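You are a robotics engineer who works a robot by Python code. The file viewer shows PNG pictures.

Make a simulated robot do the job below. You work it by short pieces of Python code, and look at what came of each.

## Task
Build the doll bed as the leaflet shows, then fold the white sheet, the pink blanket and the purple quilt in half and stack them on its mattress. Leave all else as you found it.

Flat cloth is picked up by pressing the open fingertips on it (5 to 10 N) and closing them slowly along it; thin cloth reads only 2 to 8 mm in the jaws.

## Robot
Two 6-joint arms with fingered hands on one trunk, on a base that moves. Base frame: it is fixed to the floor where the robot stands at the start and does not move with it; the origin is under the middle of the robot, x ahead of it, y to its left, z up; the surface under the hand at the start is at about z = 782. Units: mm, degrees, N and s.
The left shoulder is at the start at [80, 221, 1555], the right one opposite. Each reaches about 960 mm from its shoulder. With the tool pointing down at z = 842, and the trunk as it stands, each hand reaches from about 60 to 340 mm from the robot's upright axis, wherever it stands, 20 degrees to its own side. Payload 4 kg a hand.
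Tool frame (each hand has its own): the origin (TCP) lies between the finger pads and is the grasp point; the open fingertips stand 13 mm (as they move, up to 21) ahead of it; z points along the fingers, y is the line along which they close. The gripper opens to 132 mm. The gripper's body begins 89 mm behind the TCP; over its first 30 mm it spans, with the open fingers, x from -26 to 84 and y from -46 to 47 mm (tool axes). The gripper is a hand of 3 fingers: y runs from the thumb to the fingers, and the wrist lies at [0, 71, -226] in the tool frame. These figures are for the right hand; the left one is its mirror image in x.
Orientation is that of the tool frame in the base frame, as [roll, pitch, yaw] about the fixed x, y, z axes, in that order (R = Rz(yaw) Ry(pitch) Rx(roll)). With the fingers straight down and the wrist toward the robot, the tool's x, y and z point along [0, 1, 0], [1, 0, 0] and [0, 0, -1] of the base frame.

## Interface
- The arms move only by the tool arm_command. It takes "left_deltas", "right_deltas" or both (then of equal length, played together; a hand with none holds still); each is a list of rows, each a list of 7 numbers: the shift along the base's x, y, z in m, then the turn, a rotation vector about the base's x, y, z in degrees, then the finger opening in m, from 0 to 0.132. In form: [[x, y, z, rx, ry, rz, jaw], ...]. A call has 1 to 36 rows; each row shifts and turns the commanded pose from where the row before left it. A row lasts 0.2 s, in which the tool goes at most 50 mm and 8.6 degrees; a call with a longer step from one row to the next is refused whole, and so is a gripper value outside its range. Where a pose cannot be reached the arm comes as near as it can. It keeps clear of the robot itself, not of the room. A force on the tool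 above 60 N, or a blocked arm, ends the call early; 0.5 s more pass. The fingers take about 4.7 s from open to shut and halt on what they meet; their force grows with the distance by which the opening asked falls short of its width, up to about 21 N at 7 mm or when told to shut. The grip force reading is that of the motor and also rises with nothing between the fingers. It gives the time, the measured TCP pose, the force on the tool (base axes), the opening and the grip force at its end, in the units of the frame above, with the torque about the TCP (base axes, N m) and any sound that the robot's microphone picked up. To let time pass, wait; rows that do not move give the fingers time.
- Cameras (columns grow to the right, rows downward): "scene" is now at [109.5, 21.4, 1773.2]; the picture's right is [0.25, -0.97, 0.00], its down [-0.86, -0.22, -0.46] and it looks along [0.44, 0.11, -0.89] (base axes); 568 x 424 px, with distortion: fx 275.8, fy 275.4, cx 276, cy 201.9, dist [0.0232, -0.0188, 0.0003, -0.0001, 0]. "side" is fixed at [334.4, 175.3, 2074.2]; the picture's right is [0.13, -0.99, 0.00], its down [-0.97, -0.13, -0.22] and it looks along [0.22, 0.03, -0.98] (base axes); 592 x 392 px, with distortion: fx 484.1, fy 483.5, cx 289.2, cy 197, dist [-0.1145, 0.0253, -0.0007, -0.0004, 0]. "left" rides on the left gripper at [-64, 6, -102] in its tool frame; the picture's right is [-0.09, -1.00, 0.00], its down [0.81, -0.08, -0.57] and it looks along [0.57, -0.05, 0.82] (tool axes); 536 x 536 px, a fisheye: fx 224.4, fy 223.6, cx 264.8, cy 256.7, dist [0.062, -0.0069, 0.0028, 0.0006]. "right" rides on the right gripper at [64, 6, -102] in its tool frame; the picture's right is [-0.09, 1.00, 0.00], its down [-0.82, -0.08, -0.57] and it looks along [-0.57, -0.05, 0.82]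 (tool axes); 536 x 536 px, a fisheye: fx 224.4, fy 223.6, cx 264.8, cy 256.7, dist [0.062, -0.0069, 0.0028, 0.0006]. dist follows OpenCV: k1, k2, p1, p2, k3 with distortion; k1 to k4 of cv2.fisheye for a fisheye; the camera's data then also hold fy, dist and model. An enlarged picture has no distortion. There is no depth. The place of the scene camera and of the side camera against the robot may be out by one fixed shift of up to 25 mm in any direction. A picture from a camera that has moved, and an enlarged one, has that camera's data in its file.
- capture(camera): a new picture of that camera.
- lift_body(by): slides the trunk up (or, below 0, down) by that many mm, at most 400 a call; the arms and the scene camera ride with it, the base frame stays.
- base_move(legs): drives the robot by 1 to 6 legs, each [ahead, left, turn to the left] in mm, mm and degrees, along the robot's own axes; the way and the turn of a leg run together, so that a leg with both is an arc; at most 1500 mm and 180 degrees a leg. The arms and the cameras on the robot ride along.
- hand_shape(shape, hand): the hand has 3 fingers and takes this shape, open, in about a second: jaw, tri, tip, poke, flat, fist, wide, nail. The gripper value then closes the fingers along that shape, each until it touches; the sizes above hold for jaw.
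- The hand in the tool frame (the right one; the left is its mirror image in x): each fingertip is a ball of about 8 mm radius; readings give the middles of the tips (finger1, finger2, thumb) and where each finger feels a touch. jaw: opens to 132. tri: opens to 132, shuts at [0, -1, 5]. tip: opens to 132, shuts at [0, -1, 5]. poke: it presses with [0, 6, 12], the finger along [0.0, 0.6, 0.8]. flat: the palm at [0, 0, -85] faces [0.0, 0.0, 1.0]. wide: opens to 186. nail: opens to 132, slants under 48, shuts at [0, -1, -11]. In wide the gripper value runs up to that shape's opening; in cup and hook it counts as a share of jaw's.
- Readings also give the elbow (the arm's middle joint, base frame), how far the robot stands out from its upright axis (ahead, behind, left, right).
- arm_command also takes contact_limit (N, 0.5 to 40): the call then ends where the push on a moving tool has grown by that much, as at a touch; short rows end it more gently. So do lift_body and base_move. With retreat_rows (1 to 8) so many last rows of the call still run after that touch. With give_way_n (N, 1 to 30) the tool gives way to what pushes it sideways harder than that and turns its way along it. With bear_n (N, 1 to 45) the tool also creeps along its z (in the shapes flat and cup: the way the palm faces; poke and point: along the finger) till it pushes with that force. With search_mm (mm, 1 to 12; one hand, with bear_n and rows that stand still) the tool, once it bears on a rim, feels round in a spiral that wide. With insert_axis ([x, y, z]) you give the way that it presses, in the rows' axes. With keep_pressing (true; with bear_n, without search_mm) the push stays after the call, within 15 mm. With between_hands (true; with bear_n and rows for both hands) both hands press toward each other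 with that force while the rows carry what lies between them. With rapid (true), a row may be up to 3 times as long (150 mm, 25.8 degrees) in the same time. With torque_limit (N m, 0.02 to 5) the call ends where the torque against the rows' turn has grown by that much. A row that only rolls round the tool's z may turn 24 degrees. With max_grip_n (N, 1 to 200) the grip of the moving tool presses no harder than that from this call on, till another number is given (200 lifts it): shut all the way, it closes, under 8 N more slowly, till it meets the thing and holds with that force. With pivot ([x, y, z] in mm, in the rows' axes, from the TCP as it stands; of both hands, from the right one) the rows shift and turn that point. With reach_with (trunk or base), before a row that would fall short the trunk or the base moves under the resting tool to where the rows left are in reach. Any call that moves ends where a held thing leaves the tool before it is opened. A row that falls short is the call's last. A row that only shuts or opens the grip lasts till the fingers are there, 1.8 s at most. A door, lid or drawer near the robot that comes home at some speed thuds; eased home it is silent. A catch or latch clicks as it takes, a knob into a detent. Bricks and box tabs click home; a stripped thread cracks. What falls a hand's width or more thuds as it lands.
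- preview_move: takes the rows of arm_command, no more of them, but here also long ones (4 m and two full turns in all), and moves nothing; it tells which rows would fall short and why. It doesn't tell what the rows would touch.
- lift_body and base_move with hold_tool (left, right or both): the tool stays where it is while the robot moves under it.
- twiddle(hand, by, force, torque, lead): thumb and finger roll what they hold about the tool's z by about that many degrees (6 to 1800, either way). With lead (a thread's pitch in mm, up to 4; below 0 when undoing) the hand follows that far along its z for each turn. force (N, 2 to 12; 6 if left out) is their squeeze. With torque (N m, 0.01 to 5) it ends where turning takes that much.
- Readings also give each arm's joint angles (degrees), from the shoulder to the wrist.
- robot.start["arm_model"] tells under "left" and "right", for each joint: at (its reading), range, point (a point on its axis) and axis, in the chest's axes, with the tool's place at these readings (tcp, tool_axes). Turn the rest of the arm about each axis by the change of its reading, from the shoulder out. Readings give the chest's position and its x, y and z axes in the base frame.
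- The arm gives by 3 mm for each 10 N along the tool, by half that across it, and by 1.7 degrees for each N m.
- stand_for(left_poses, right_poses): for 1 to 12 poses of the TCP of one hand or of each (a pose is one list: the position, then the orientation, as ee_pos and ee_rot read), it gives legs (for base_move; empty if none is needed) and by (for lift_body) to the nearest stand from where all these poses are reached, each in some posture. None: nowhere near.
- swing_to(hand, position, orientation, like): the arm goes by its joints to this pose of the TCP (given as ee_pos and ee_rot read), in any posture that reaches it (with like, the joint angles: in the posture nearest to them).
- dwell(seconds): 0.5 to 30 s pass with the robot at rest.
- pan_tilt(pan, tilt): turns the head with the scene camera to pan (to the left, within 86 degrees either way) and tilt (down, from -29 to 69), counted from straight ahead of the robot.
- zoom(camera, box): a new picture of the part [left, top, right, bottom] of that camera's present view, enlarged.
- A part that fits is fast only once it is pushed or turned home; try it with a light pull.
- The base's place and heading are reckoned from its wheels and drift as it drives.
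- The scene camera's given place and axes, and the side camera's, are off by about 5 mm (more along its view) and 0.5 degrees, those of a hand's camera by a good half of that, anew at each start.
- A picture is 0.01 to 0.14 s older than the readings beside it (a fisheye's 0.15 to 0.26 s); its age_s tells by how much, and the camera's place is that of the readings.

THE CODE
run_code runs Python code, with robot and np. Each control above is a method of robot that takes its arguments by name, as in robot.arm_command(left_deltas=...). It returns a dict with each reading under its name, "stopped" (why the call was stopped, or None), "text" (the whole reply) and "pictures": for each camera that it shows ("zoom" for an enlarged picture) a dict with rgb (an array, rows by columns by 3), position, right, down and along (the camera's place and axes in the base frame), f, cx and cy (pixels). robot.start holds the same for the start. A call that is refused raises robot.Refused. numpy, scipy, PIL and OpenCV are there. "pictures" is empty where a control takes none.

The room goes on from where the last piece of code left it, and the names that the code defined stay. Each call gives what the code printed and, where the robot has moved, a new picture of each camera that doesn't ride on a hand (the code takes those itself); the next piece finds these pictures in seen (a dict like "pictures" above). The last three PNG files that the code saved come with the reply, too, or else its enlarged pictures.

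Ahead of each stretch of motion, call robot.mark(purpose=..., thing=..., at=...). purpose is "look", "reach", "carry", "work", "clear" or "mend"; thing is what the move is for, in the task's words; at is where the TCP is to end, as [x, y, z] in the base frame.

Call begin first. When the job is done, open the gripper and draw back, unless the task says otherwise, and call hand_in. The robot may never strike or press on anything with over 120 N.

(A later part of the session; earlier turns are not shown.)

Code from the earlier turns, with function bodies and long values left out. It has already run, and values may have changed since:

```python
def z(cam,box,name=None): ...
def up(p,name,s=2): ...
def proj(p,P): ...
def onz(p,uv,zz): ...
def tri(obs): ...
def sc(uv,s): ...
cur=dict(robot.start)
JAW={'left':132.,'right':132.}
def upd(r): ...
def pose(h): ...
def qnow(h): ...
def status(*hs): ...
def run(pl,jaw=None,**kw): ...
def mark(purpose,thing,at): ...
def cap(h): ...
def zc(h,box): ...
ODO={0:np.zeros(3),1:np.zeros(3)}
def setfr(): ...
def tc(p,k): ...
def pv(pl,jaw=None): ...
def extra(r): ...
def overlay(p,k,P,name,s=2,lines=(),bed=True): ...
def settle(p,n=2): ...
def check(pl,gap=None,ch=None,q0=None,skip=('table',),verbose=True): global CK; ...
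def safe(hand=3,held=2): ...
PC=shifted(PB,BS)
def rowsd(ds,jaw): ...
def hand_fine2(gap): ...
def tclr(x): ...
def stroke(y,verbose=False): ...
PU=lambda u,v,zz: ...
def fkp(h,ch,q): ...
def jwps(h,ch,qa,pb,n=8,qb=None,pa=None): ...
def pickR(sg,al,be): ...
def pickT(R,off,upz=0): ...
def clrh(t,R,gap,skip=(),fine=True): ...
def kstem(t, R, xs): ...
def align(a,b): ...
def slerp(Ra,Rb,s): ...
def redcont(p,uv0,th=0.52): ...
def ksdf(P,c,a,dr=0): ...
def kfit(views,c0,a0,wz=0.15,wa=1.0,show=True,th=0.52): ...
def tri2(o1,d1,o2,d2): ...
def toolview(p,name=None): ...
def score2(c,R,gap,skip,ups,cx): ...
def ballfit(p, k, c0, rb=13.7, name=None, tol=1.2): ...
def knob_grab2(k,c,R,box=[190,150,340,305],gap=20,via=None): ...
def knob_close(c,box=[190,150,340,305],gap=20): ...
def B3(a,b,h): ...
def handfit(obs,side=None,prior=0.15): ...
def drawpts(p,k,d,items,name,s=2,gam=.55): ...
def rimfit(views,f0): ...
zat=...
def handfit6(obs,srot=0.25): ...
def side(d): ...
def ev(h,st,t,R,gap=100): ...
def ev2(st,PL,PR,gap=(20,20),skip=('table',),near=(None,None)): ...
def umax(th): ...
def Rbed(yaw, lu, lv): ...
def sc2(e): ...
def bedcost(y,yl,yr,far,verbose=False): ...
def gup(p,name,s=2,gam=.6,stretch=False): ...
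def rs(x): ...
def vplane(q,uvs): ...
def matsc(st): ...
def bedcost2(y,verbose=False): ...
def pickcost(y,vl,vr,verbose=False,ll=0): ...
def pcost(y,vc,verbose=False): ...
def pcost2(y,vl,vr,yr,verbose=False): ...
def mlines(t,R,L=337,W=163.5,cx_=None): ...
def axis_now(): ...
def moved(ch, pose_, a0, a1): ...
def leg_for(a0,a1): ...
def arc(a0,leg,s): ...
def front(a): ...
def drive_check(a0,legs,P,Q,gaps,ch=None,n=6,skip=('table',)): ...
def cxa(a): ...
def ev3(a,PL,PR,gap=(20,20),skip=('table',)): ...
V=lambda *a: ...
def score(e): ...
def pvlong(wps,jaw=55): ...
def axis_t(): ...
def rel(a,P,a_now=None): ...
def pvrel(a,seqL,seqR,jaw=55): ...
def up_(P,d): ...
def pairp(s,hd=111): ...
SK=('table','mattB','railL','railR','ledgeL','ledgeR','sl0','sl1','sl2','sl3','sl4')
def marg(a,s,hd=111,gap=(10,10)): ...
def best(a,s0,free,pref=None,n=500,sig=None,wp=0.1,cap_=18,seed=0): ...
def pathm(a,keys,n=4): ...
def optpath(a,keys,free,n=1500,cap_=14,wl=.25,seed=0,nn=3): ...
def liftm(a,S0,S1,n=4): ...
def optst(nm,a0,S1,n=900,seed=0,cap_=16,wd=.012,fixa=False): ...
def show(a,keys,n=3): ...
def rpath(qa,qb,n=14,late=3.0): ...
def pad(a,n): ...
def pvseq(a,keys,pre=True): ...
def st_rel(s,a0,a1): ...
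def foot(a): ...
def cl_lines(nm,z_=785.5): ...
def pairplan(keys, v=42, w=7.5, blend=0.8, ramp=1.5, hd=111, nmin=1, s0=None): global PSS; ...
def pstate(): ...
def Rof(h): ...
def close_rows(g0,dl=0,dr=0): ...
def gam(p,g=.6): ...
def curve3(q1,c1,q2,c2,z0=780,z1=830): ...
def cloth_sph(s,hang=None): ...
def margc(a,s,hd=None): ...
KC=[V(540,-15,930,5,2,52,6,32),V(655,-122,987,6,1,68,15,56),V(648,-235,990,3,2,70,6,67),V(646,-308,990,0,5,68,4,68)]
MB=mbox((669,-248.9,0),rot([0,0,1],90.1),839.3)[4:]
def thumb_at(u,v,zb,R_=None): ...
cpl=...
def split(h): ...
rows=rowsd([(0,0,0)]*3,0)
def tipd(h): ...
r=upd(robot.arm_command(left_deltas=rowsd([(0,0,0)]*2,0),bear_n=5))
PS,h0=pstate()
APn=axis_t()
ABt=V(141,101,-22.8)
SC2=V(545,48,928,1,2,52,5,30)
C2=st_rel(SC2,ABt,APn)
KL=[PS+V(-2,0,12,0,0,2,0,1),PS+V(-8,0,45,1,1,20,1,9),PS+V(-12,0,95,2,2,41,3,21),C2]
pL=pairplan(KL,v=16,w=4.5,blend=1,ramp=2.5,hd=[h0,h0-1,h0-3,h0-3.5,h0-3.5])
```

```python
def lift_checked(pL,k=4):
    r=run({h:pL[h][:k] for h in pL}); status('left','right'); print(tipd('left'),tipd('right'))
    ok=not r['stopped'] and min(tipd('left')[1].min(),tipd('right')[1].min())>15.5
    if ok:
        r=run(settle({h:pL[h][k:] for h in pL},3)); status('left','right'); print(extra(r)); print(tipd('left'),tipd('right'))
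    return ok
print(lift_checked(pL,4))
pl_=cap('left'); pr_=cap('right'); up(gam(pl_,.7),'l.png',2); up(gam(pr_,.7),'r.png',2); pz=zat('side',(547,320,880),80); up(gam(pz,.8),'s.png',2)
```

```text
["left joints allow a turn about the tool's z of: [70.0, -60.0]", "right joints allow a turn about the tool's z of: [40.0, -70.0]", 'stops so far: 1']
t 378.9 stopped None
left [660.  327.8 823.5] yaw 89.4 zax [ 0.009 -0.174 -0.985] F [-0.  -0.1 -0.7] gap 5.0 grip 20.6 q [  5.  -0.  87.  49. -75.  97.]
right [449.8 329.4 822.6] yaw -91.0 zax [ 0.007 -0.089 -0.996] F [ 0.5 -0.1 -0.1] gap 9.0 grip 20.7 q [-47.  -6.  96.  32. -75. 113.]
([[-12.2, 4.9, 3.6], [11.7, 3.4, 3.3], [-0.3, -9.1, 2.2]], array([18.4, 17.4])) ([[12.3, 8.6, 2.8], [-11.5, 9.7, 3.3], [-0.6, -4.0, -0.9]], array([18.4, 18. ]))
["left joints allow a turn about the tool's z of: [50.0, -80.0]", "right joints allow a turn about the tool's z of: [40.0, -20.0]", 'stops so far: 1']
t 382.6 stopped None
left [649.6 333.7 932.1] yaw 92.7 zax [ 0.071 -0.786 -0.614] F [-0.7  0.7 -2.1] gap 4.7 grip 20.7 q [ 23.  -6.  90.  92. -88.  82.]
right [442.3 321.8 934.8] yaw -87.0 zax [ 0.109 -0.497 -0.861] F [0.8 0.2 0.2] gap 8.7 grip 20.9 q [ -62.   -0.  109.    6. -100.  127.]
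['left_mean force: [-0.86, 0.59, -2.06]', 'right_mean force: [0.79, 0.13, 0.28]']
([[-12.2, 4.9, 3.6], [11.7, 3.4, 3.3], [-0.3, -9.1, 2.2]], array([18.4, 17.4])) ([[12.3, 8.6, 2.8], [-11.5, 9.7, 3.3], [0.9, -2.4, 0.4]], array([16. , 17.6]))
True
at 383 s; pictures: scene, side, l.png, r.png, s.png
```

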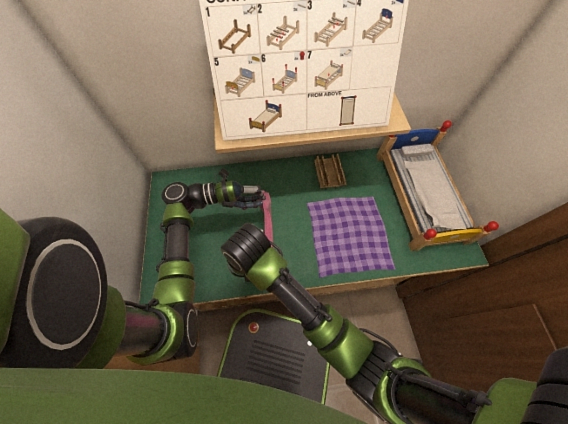

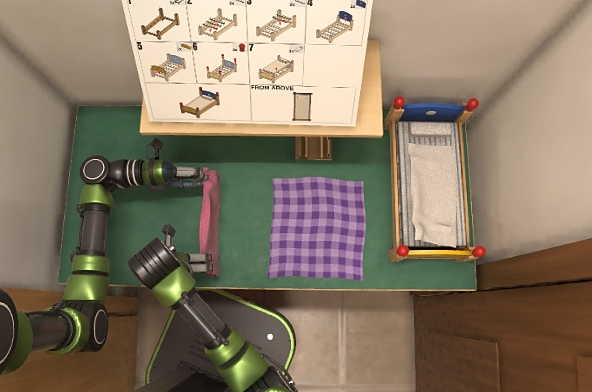

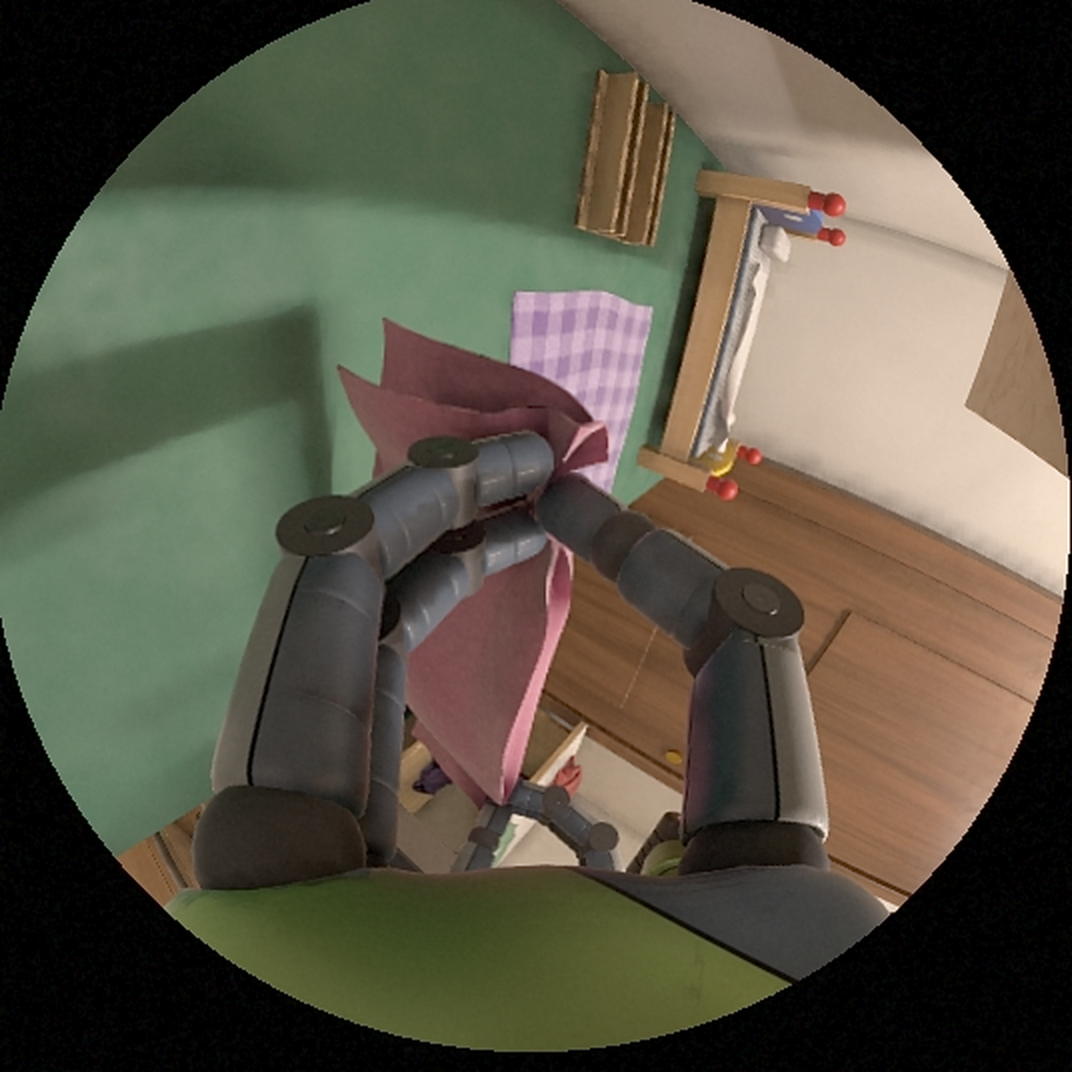

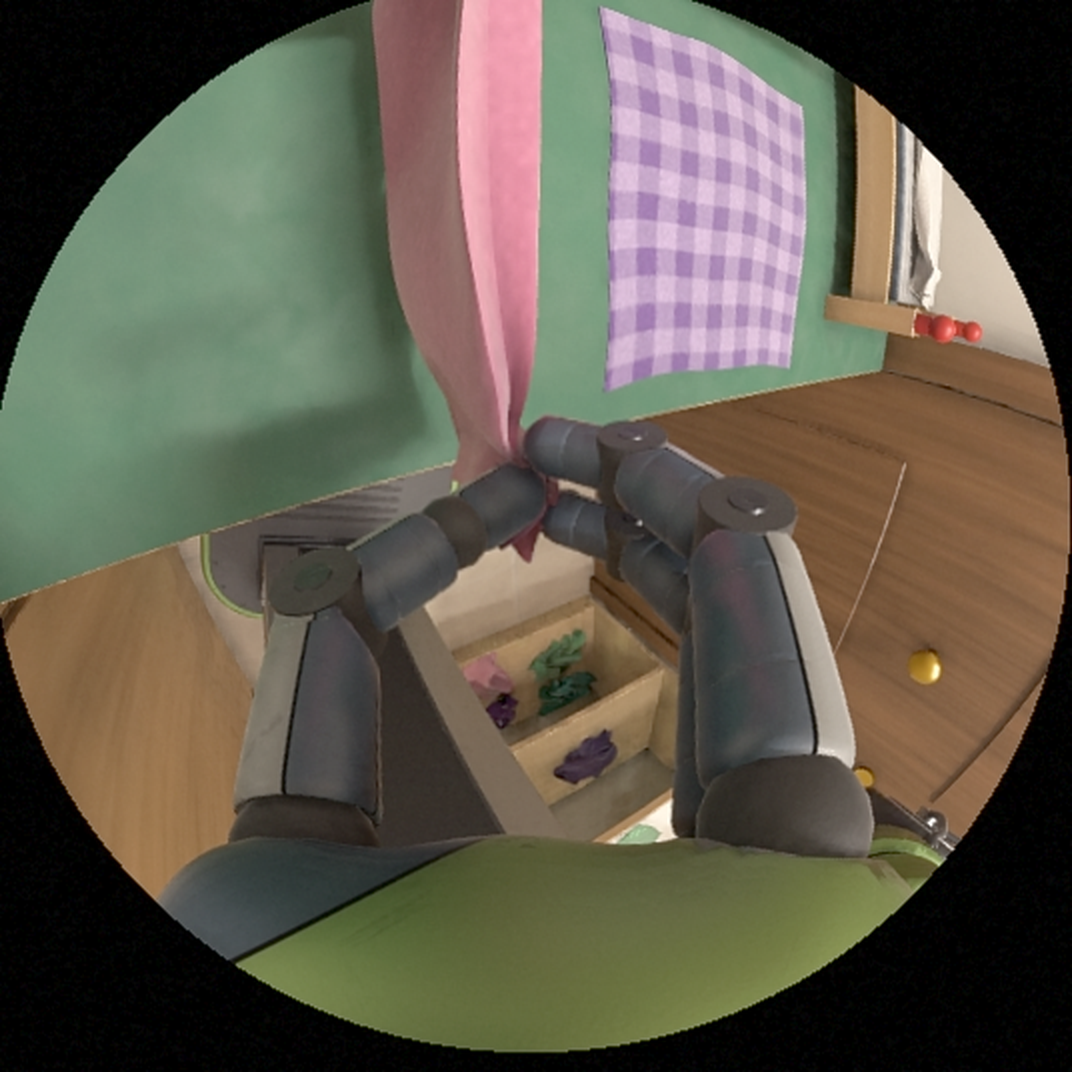

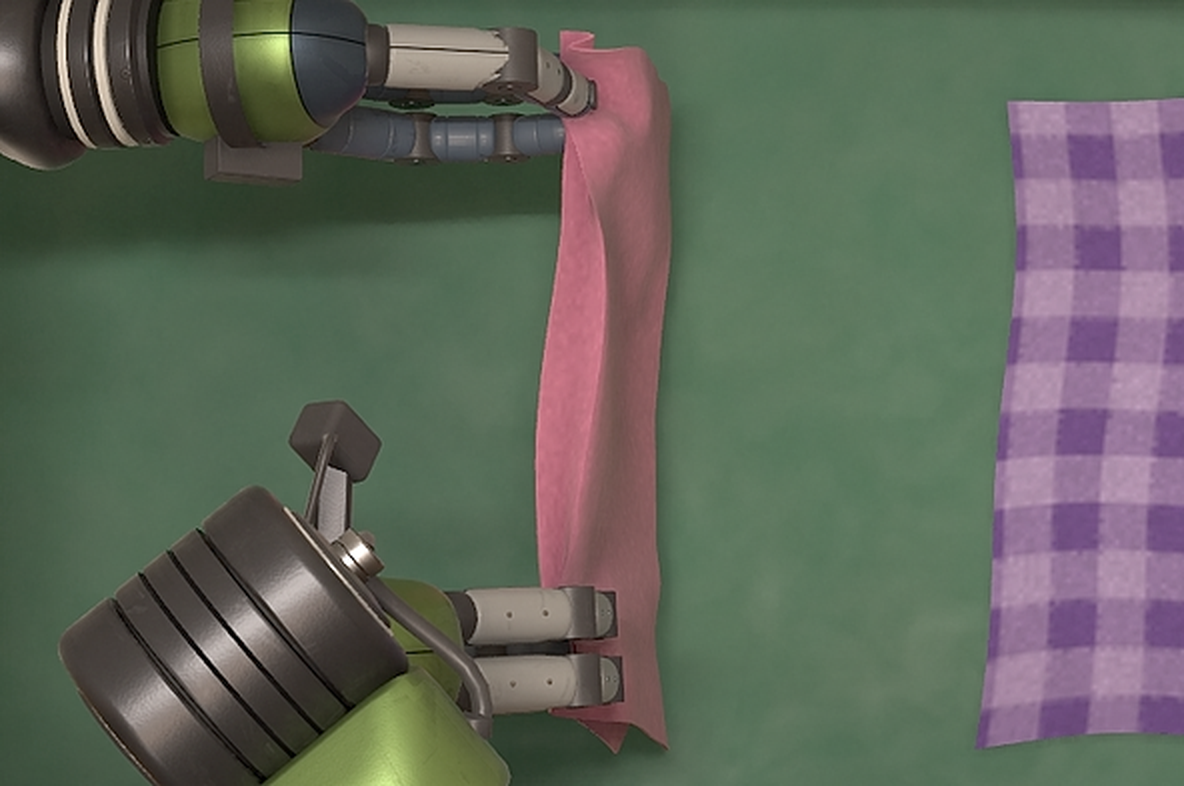

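```python
a0=axis_t(); legB=leg_for(a0,V(141,104,-22.8)); print(legB)
drive_check(a0,[legB],{h:pose(h) for h in ('left','right')},{h:qnow(h) for h in ('left','right')},{'left':10,'right':10},n=4)
mark('carry','pink blanket',(646,-225,890))
r=upd(robot.base_move(legs=[legB])); status('left','right'); print(extra(r)); print(axis_t()); print(tipd('left'),tipd('right'))
pc_=robot.capture(camera='scene')['pictures']['scene'];  uv=proj(tc(pc_,'C'),np.array([669,-249,850.]))
pzc=z('scene',[int(uv[0]-100),int(uv[1]-80),int(uv[0]+100),int(uv[1]+70)]); overlay(pzc,'C',PC,'c.png',s=2,lines=MB)
pl_=cap('left'); pr_=cap('right'); overlay(gam(pl_,.8),'L',PC,'l.png',lines=cl_lines('purple')); overlay(gam(pr_,.8),'R',PC,'r.png',lines=cl_lines('purple'))
```

```text
[97.31926043177977, -241.98587473507027, -1.5523857427214658]
[142.1 299.6 -21.6] front 422.1 [[(79.2, 'shelf13'), (78.7, 'shelf10')], [(224.3, 'shelf13'), (195.2, 'shelf6')]]
[142.1 234.4 -22. ] front 422.7 [[(65.6, 'shelf13'), (78.4, 'shelf10')], [(224.2, 'shelf13'), (195.1, 'shelf6')]]
[141.8 169.2 -22.4] front 422.8 [[(65.1, 'shelf13'), (78.3, 'shelf10')], [(224.6, 'shelf13'), (195.4, 'shelf6')]]
[141.  104.  -22.8] front 422.5 [[(64.8, 'shelf13'), (78.4, 'shelf10')], [(205.4, 'rdoor0'), (171.7, 'kNL13')]]
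t 385.4 stopped None
left [651.3  52.6 932. ] yaw 91.2 zax [ 0.051 -0.786 -0.616] F [-1.4  0.5 -1.6] gap 4.7 grip 21.3 q [ 23.  -6.  90.  92. -88.  82.]
right [444.1  46.  933.9] yaw -88.7 zax [ 0.096 -0.496 -0.863] F [0.9 0.1 0.7] gap 8.7 grip 20.5 q [-62.  -1. 109.   6. -99. 126.]
[]
[146.69702556  95.87862937 -22.64761426]
([[-12.2, 4.9, 3.6], [11.7, 3.4, 3.3], [-0.3, -9.1, 2.2]], array([18.4, 17.4])) ([[12.3, 8.6, 2.8], [-11.5, 9.7, 3.3], [0.9, -2.4, 0.4]], array([16. , 17.6]))
at 386 s; pictures: scene, side, c.png, l.png, r.png
```

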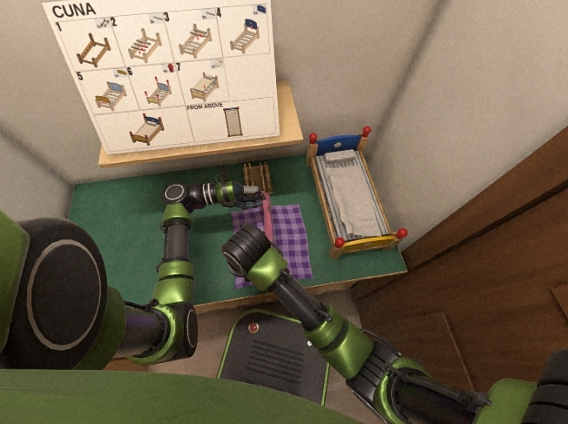

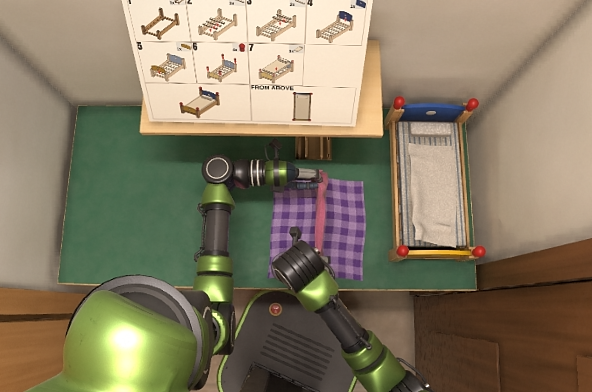

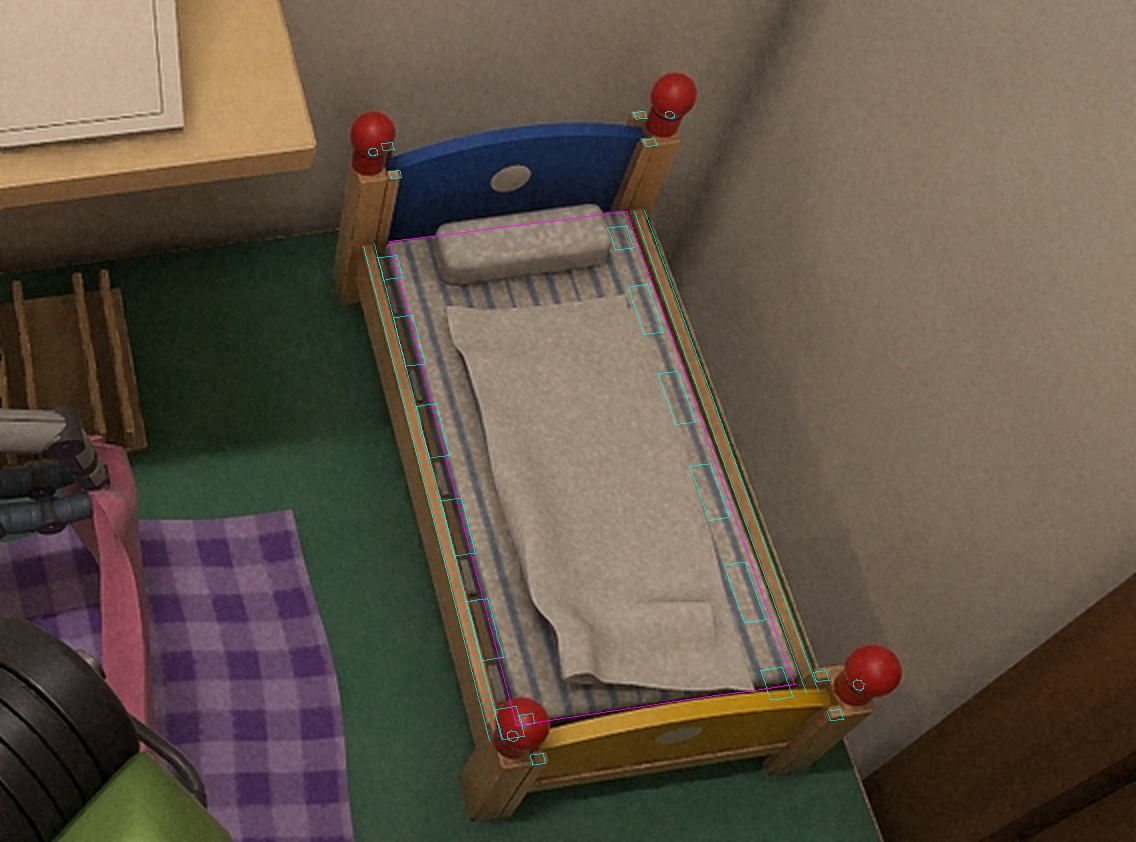

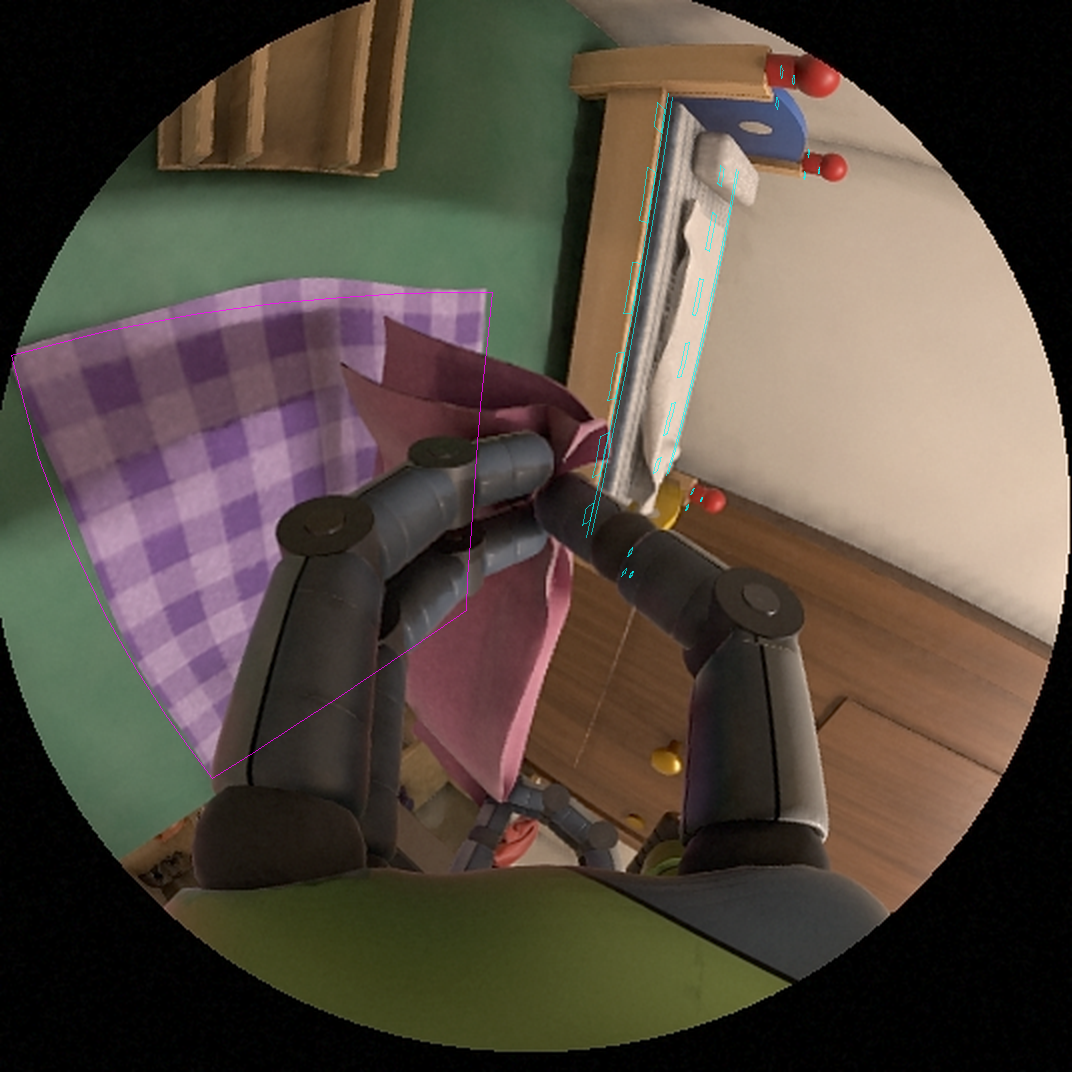

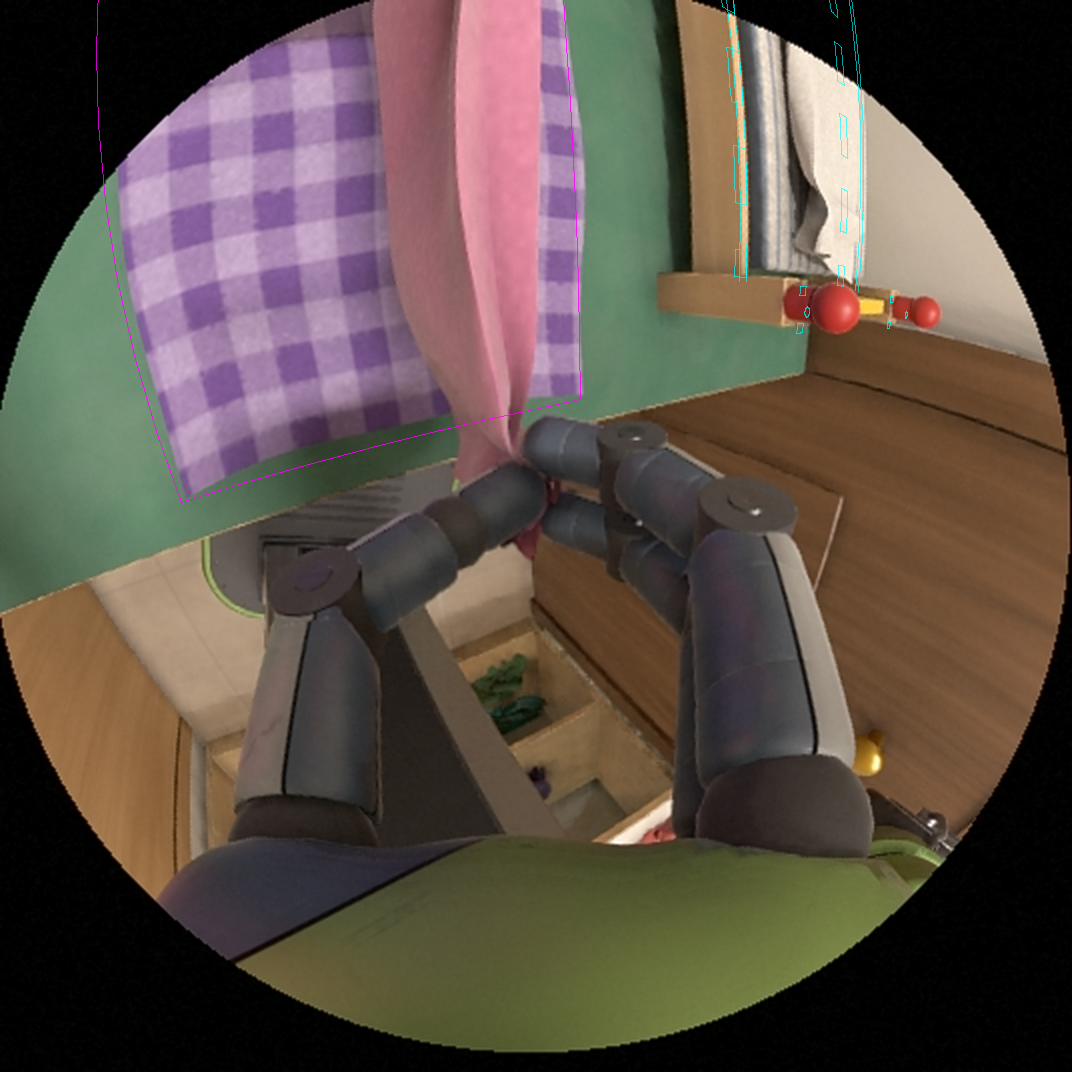

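```python
ODO[5]=ODO[4]+V(2,0,0); ST=5; setfr(); AN=axis_t(); PS,h0=pstate(); print(AN,PS.round(1),h0)
HANG=120
KC=[V(655,-118,993,6,1,68,15,56),V(647,-235,996,3,2,70,6,67),V(642,-316,994,0,5,66,4,68)]
show(AN,[PS]+KC,3)
pK=pairplan(KC,v=28,w=6,blend=1.0,ramp=2.5,hd=[h0,103,103,103])
check(pK,gap=10)
if safe(hand=15) and CK['left'][1]>25 and pv(pK):
    r=run(settle(pK,3)); status('left','right'); print(extra(r)); print(tipd('left'),tipd('right')); PS,h0=pstate(); print(PS.round(1),h0)
    pl_=cap('left'); pr_=cap('right'); overlay(gam(pl_,.8),'L',PC,'l.png',lines=MB,bed=False); overlay(gam(pr_,.8),'R',PC,'r.png',lines=MB,bed=False)
    pz=zat('side',(650,-270,900),100); overlay(gam(pz,.8),'S',PC,'s.png',lines=MB,bed=False)
```

```text
[144.69702625  95.88029142 -22.64761426] [546.3  44.2 927.    1.2   2.   52.    4.9  30. ] 103.47594723740258
[583. -10. 949.   3.   2.  57.   8.  39.] 11 L 25 1 52 shelf13 58 shelf10 R 11 4 197 rdoor0 111 kNL17 aa 91 cl 42.5 rackY30
[619. -64. 971.   4.   1.  63.  12.  47.] 10 L 31 1 49 shelf13 44 shelf1 R 10 4 189 shelf13 70 kNL17 aa 97 cl 52.7 kNL1
[ 655. -118.  993.    6.    1.   68.   15.   56.] 12 L 38 1 50 shelf13 33 shelf1 R 12 4 174 shelf13 71 kNL23 aa 102 cl 24.8 kNL1
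[ 652. -157.  994.    5.    1.   69.   12.   60.] 11 L 41 1 52 shelf11 33 shelf1 R 11 4 164 shelf13 58 kNL26 aa 94 cl 20.6 pNL0
[ 650. -196.  995.    4.    2.   69.    9.   63.] 11 L 44 1 52 shelf11 34 shelf1 R 11 4 153 shelf13 50 kNL27 aa 86 cl 26.5 foot0
[ 647. -235.  996.    3.    2.   70.    6.   67.] 11 L 42 3 51 shelf11 41 shelf10 R 11 4 142 shelf13 48 kNL27 aa 78 cl 23.7 foot0
[ 645. -262.  995.    2.    3.   69.    5.   67.] 12 L 42 3 46 shelf11 48 shelf10 R 12 4 138 shelf12 54 kNL27 aa 74 cl 21.9 foot0
[ 644. -289.  995.    1.    4.   67.    5.   68.] 13 L 41 3 40 shelf11 54 shelf9 R 13 4 133 shelf12 68 kNL27 aa 70 cl 20.2 foot0
[ 642. -316.  994.    0.    5.   66.    4.   68.] 14 L 36 2 33 shelf11 58 shelf8 R 14 4 132 shelf12 63 kNR23 aa 67 cl 12.3 pNR0
left 18 rows; joint margin (20, 0, 1) arm (33.1, 'shelf11', 17) hand (33.1, 'shelf1', 9) held (999,) dq 5 q end [-17.  33.  37. 124. -58.  52.]
right 18 rows; joint margin (10, 4, 4) arm (131.6, 'shelf12', 16) hand (48.7, 'kNL27', 12) held (999,) dq 5 q end [ -24.    2.  103.  -29. -101.   82.]
  arm to arm (66, 16, 43, 20)
["left joints allow a turn about the tool's z of: [50.0, -60.0]", "right joints allow a turn about the tool's z of: [80.0, -20.0]", 'stops so far: 1']
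t 391.2 stopped None
left [ 744.5 -308.3  997.6] yaw 90.3 zax [ 0.086 -0.911 -0.403] F [-1.2  1.5 -1.9] gap 4.7 grip 21.2 q [-17.  32.  40. 124. -57.  53.]
right [ 538.6 -308.   996.6] yaw -89.7 zax [ 0.07  -0.923 -0.378] F [ 1.9 -0.  -0.7] gap 7.1 grip 21.3 q [ -24.    1.  104.  -28. -102.   82.]
['left_mean force: [-1.32, 1.3, -1.89]', 'right_mean force: [2.0, 0.1, -0.62]']
([[-12.2, 4.9, 3.6], [11.7, 3.4, 3.3], [-0.3, -9.1, 2.2]], array([18.4, 17.4])) ([[11.9, 8.1, 3.8], [-11.9, 9.9, 3.0], [0.9, -2.4, 0.4]], array([15.6, 17.9]))
[ 642.1 -315.5  994.    -0.1    5.    66.1    4.1   67.7] 103.02875964084969
at 391 s; pictures: scene, side, l.png, r.png, s.png
```

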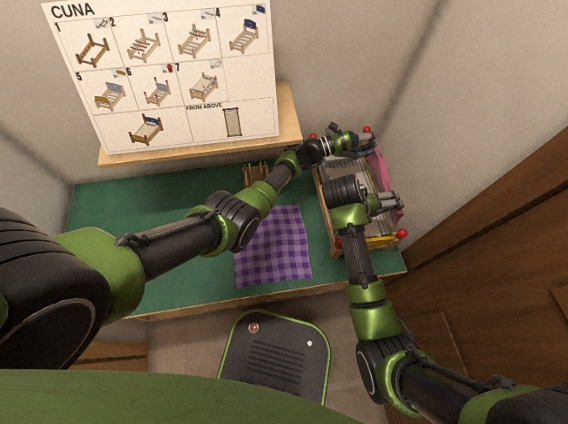

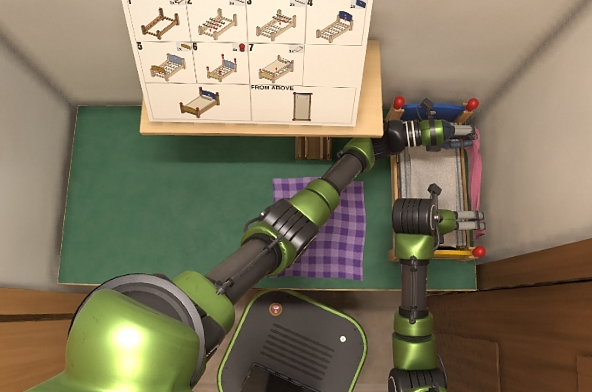

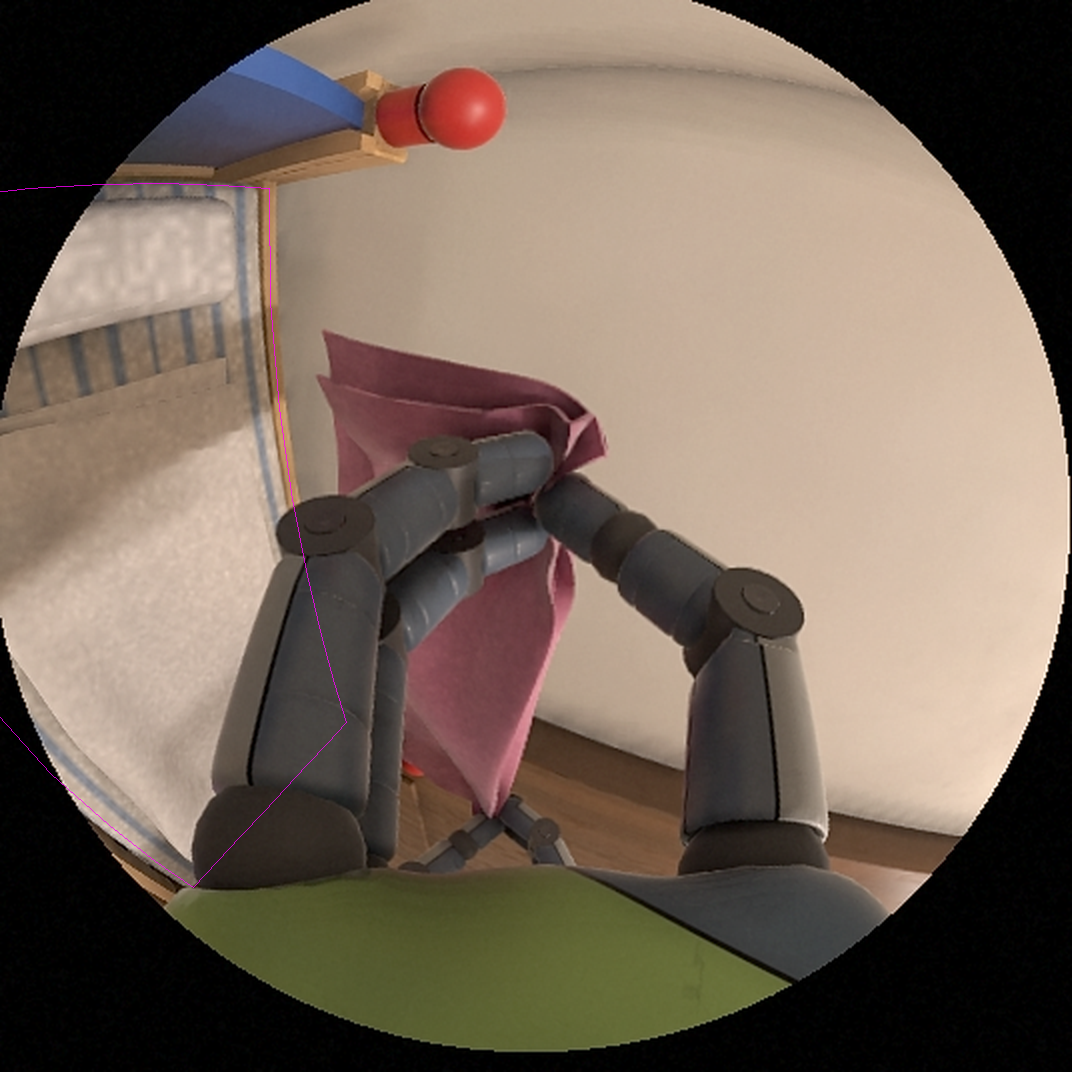

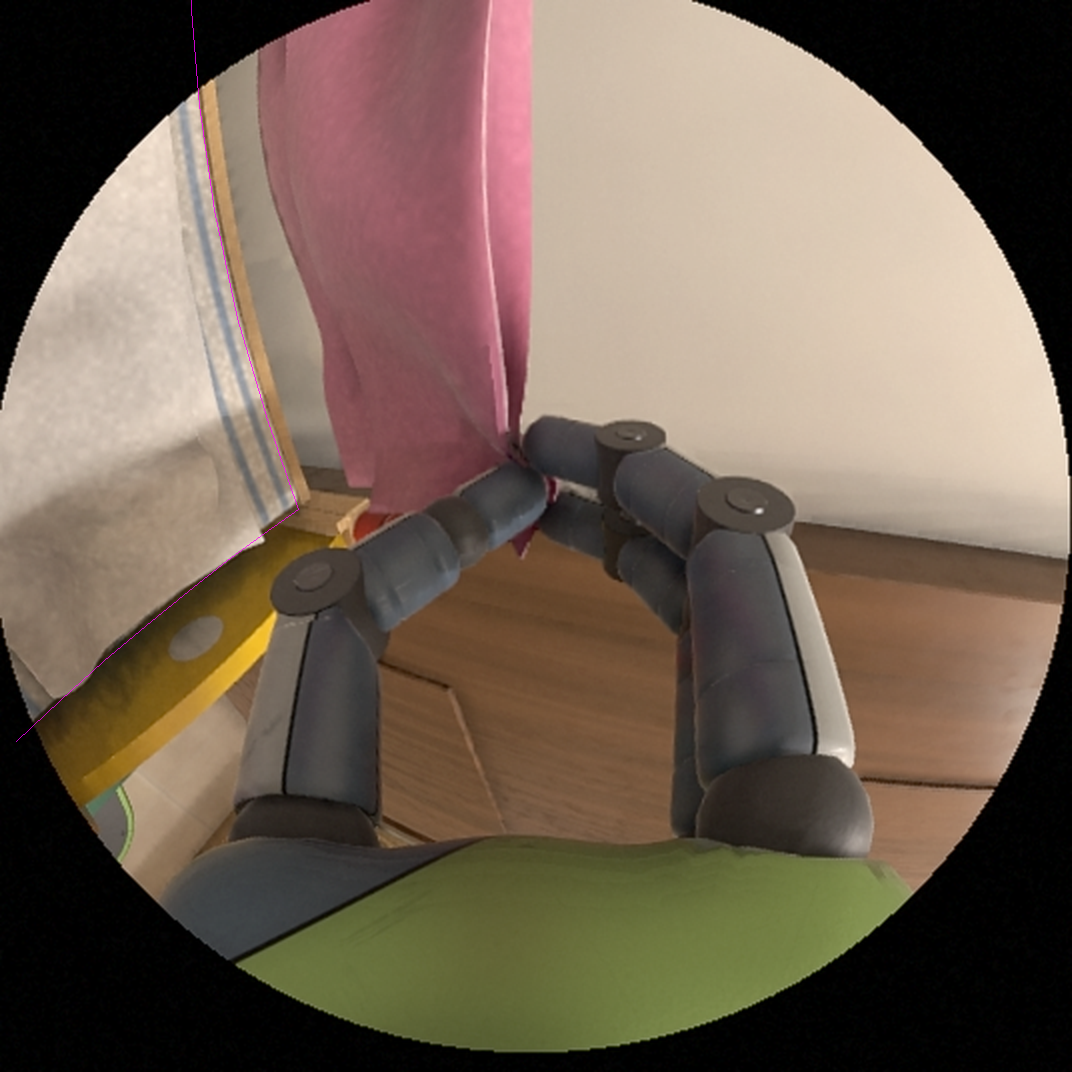

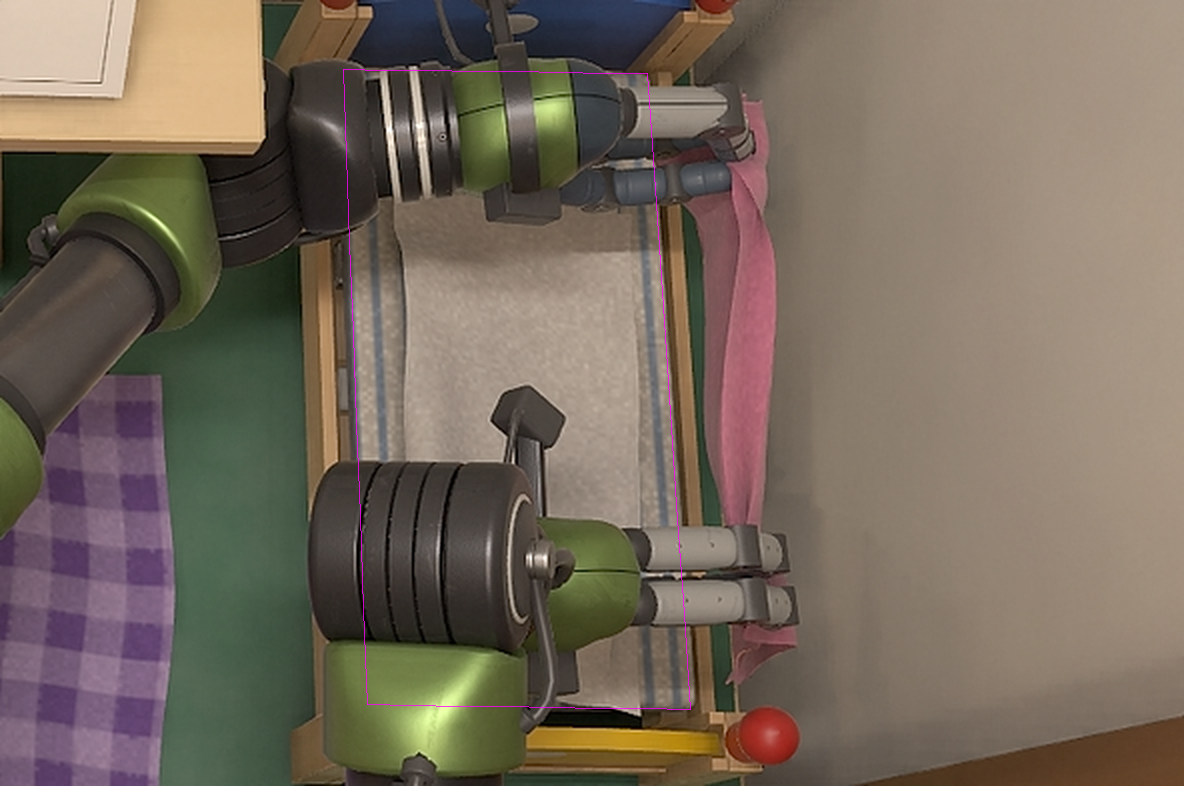

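```python
qs,ql,qr=tc(pz,'S'),tc(pl_,'L'),tc(pr_,'R')
print('near top-layer',*tri([(qs,sc((726,683),2)),(qr,sc((351,486),2))]))
print('near bottom-layer',*tri([(qs,sc((737,684),2)),(qr,sc((369,512),2))]))
print('far ?',*tri([(qs,sc((658,162),2)),(ql,sc((317,376),2))]),*tri([(qs,sc((658,162),2)),(ql,sc((323,331),2))]))
for zz in (870,880,890,900,910,920): print(zz,onz(ql,sc((317,376),2),zz).round(0),onz(ql,sc((323,331),2),zz).round(0))
pzs=zat('side',(520,-325,920),25); up(gam(pzs,.8),'s.png',2); zr=zc('right',[140,190,240,290]); up(gam(zr,.8),'r.png',2)
```

```text
near top-layer [ 510.9778674  -337.69678442  891.46247131] [2.3, 2.3]
near bottom-layer [ 506.00405594 -332.56145666  909.0582738 ] [1.6, 1.6]
far ? [ 767.83996955 -310.18068344  911.73801874] [1.8, 1.8] [ 777.41142796 -320.31756234  897.46507371] [4.0, 4.0]
870 [ 755. -344.  870.] [ 775. -349.  870.]
880 [ 758. -335.  880.] [ 777. -340.  880.]
890 [ 761. -327.  890.] [ 778. -331.  890.]
900 [ 764. -318.  900.] [ 780. -322.  900.]
910 [ 767. -310.  910.] [ 782. -313.  910.]
920 [ 770. -301.  920.] [ 783. -304.  920.]
at 391 s; pictures: s.png, r.png
```

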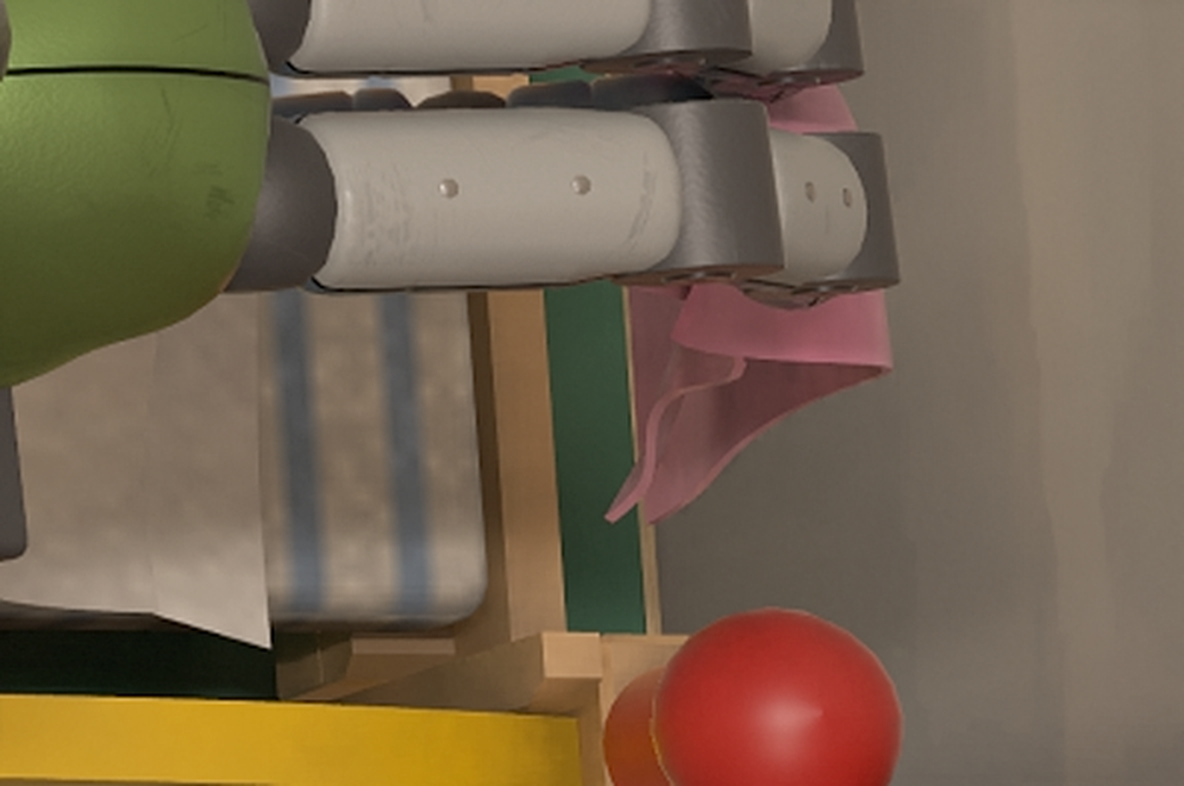

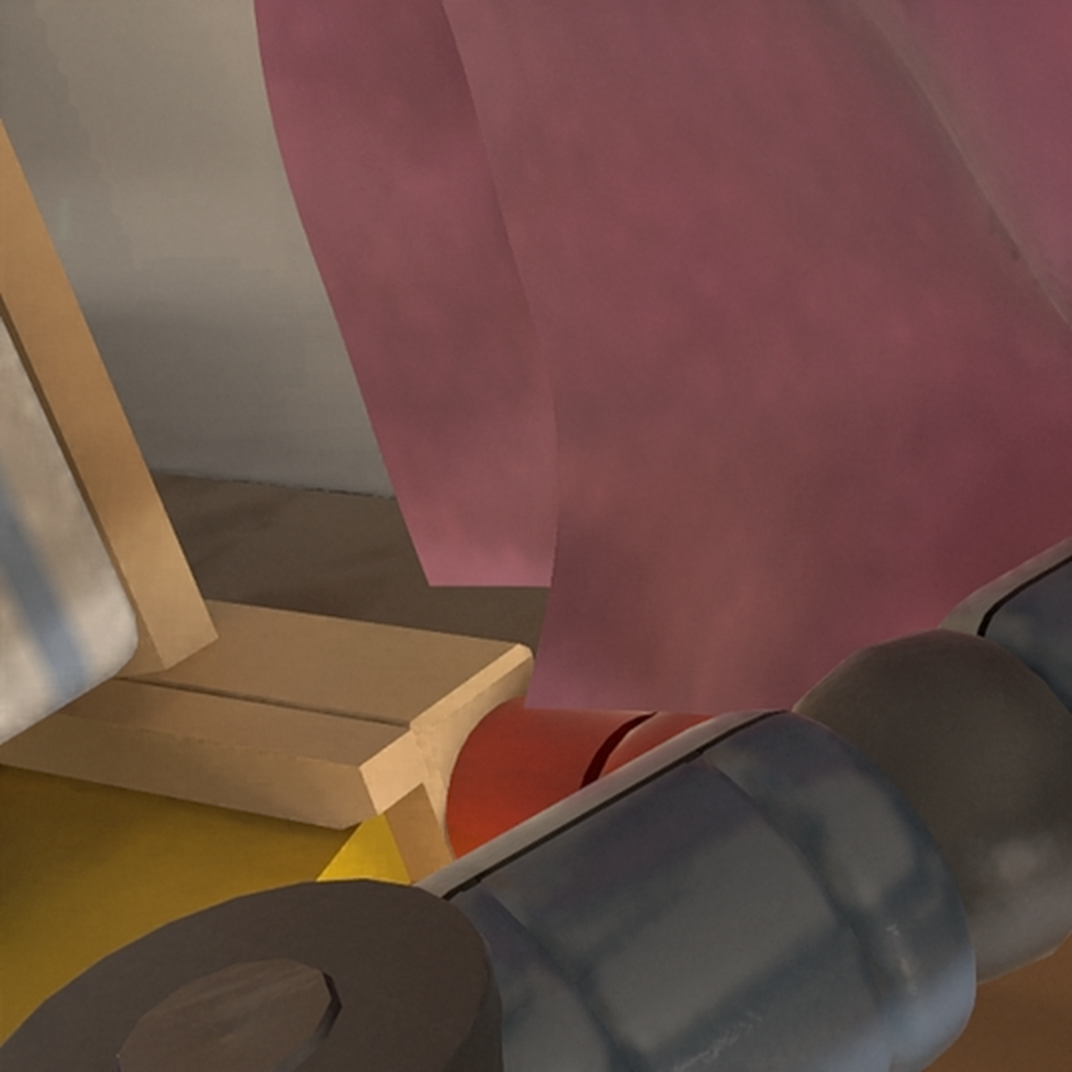

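```python
KD=[V(642,-314,970,0,5,62,4,62),V(642,-300,951,0,6,57,3,57),V(642,-273,927,0,6,52,2,52),V(642,-245,904,0,6,47,0,48),V(642,-217,884,0,6,45,-1,45)]
pD=pairplan(KD,v=11,w=3,blend=1.0,ramp=2,hd=[h0,103,103,103.5,104,104])
check(pD,gap=10,skip=SK)
if safe(hand=12) and pv(pD):
    mark('work','pink blanket',(642,-217,890))
    r=run(settle(pD,2)); status('left','right'); print(extra(r)); PS,h0=pstate(); print(PS.round(1),h0); print(tipd('left'),tipd('right'))
    pl_=cap('left'); pr_=cap('right'); up(gam(pl_,.8),'l.png',2); up(gam(pr_,.8),'r.png',2)
    pz=zat('side',(650,-250,870),100); overlay(gam(pz,.8),'S',PC,'s.png',lines=MB,bed=False)
```

```text
left 16 rows; joint margin (34, 1, 2) arm (34.2, 'shelf11', 0) hand (22.3, 'kFL6', 13) held (999,) dq 3 q end [-10.  24.  48.  98. -53.  67.]
right 16 rows; joint margin (14, 0, 4) arm (112.8, 'shelf12', 15) hand (28.0, 'kNL0', 13) held (999,) dq 3 q end [-28.   4.  92.  -5. -98.  95.]
  arm to arm (57, 13, 43, 20)
["left joints allow a turn about the tool's z of: [280.0, -50.0]", "right joints allow a turn about the tool's z of: [70.0, -30.0]", 'stops so far: 1']
t 394.8 stopped None
left [ 744.8 -211.   889.7] yaw 90.0 zax [ 0.104 -0.705 -0.702] F [-0.7 -0.  -1.3] gap 4.7 grip 21.1 q [-11.  23.  50.  97. -52.  68.]
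right [ 537.9 -210.8  890.6] yaw -90.1 zax [-0.017 -0.712 -0.702] F [ 1.3 -0.5 -0.1] gap 7.1 grip 20.5 q [-28.   4.  93.  -5. -98.  95.]
['left_mean force: [-0.78, -0.06, -1.16]', 'right_mean force: [1.36, -0.24, -0.05]']
[ 641.7 -216.5  884.5   -0.     6.    45.1   -0.9   45.4] 103.9118399869612
([[-12.2, 4.9, 3.6], [11.7, 3.4, 3.3], [-0.3, -9.1, 2.2]], array([18.4, 17.4])) ([[11.9, 8.1, 3.8], [-11.9, 9.9, 3.0], [0.9, -2.4, 0.4]], array([15.6, 17.9]))
at 395 s; pictures: scene, side, l.png, r.png, s.png
```

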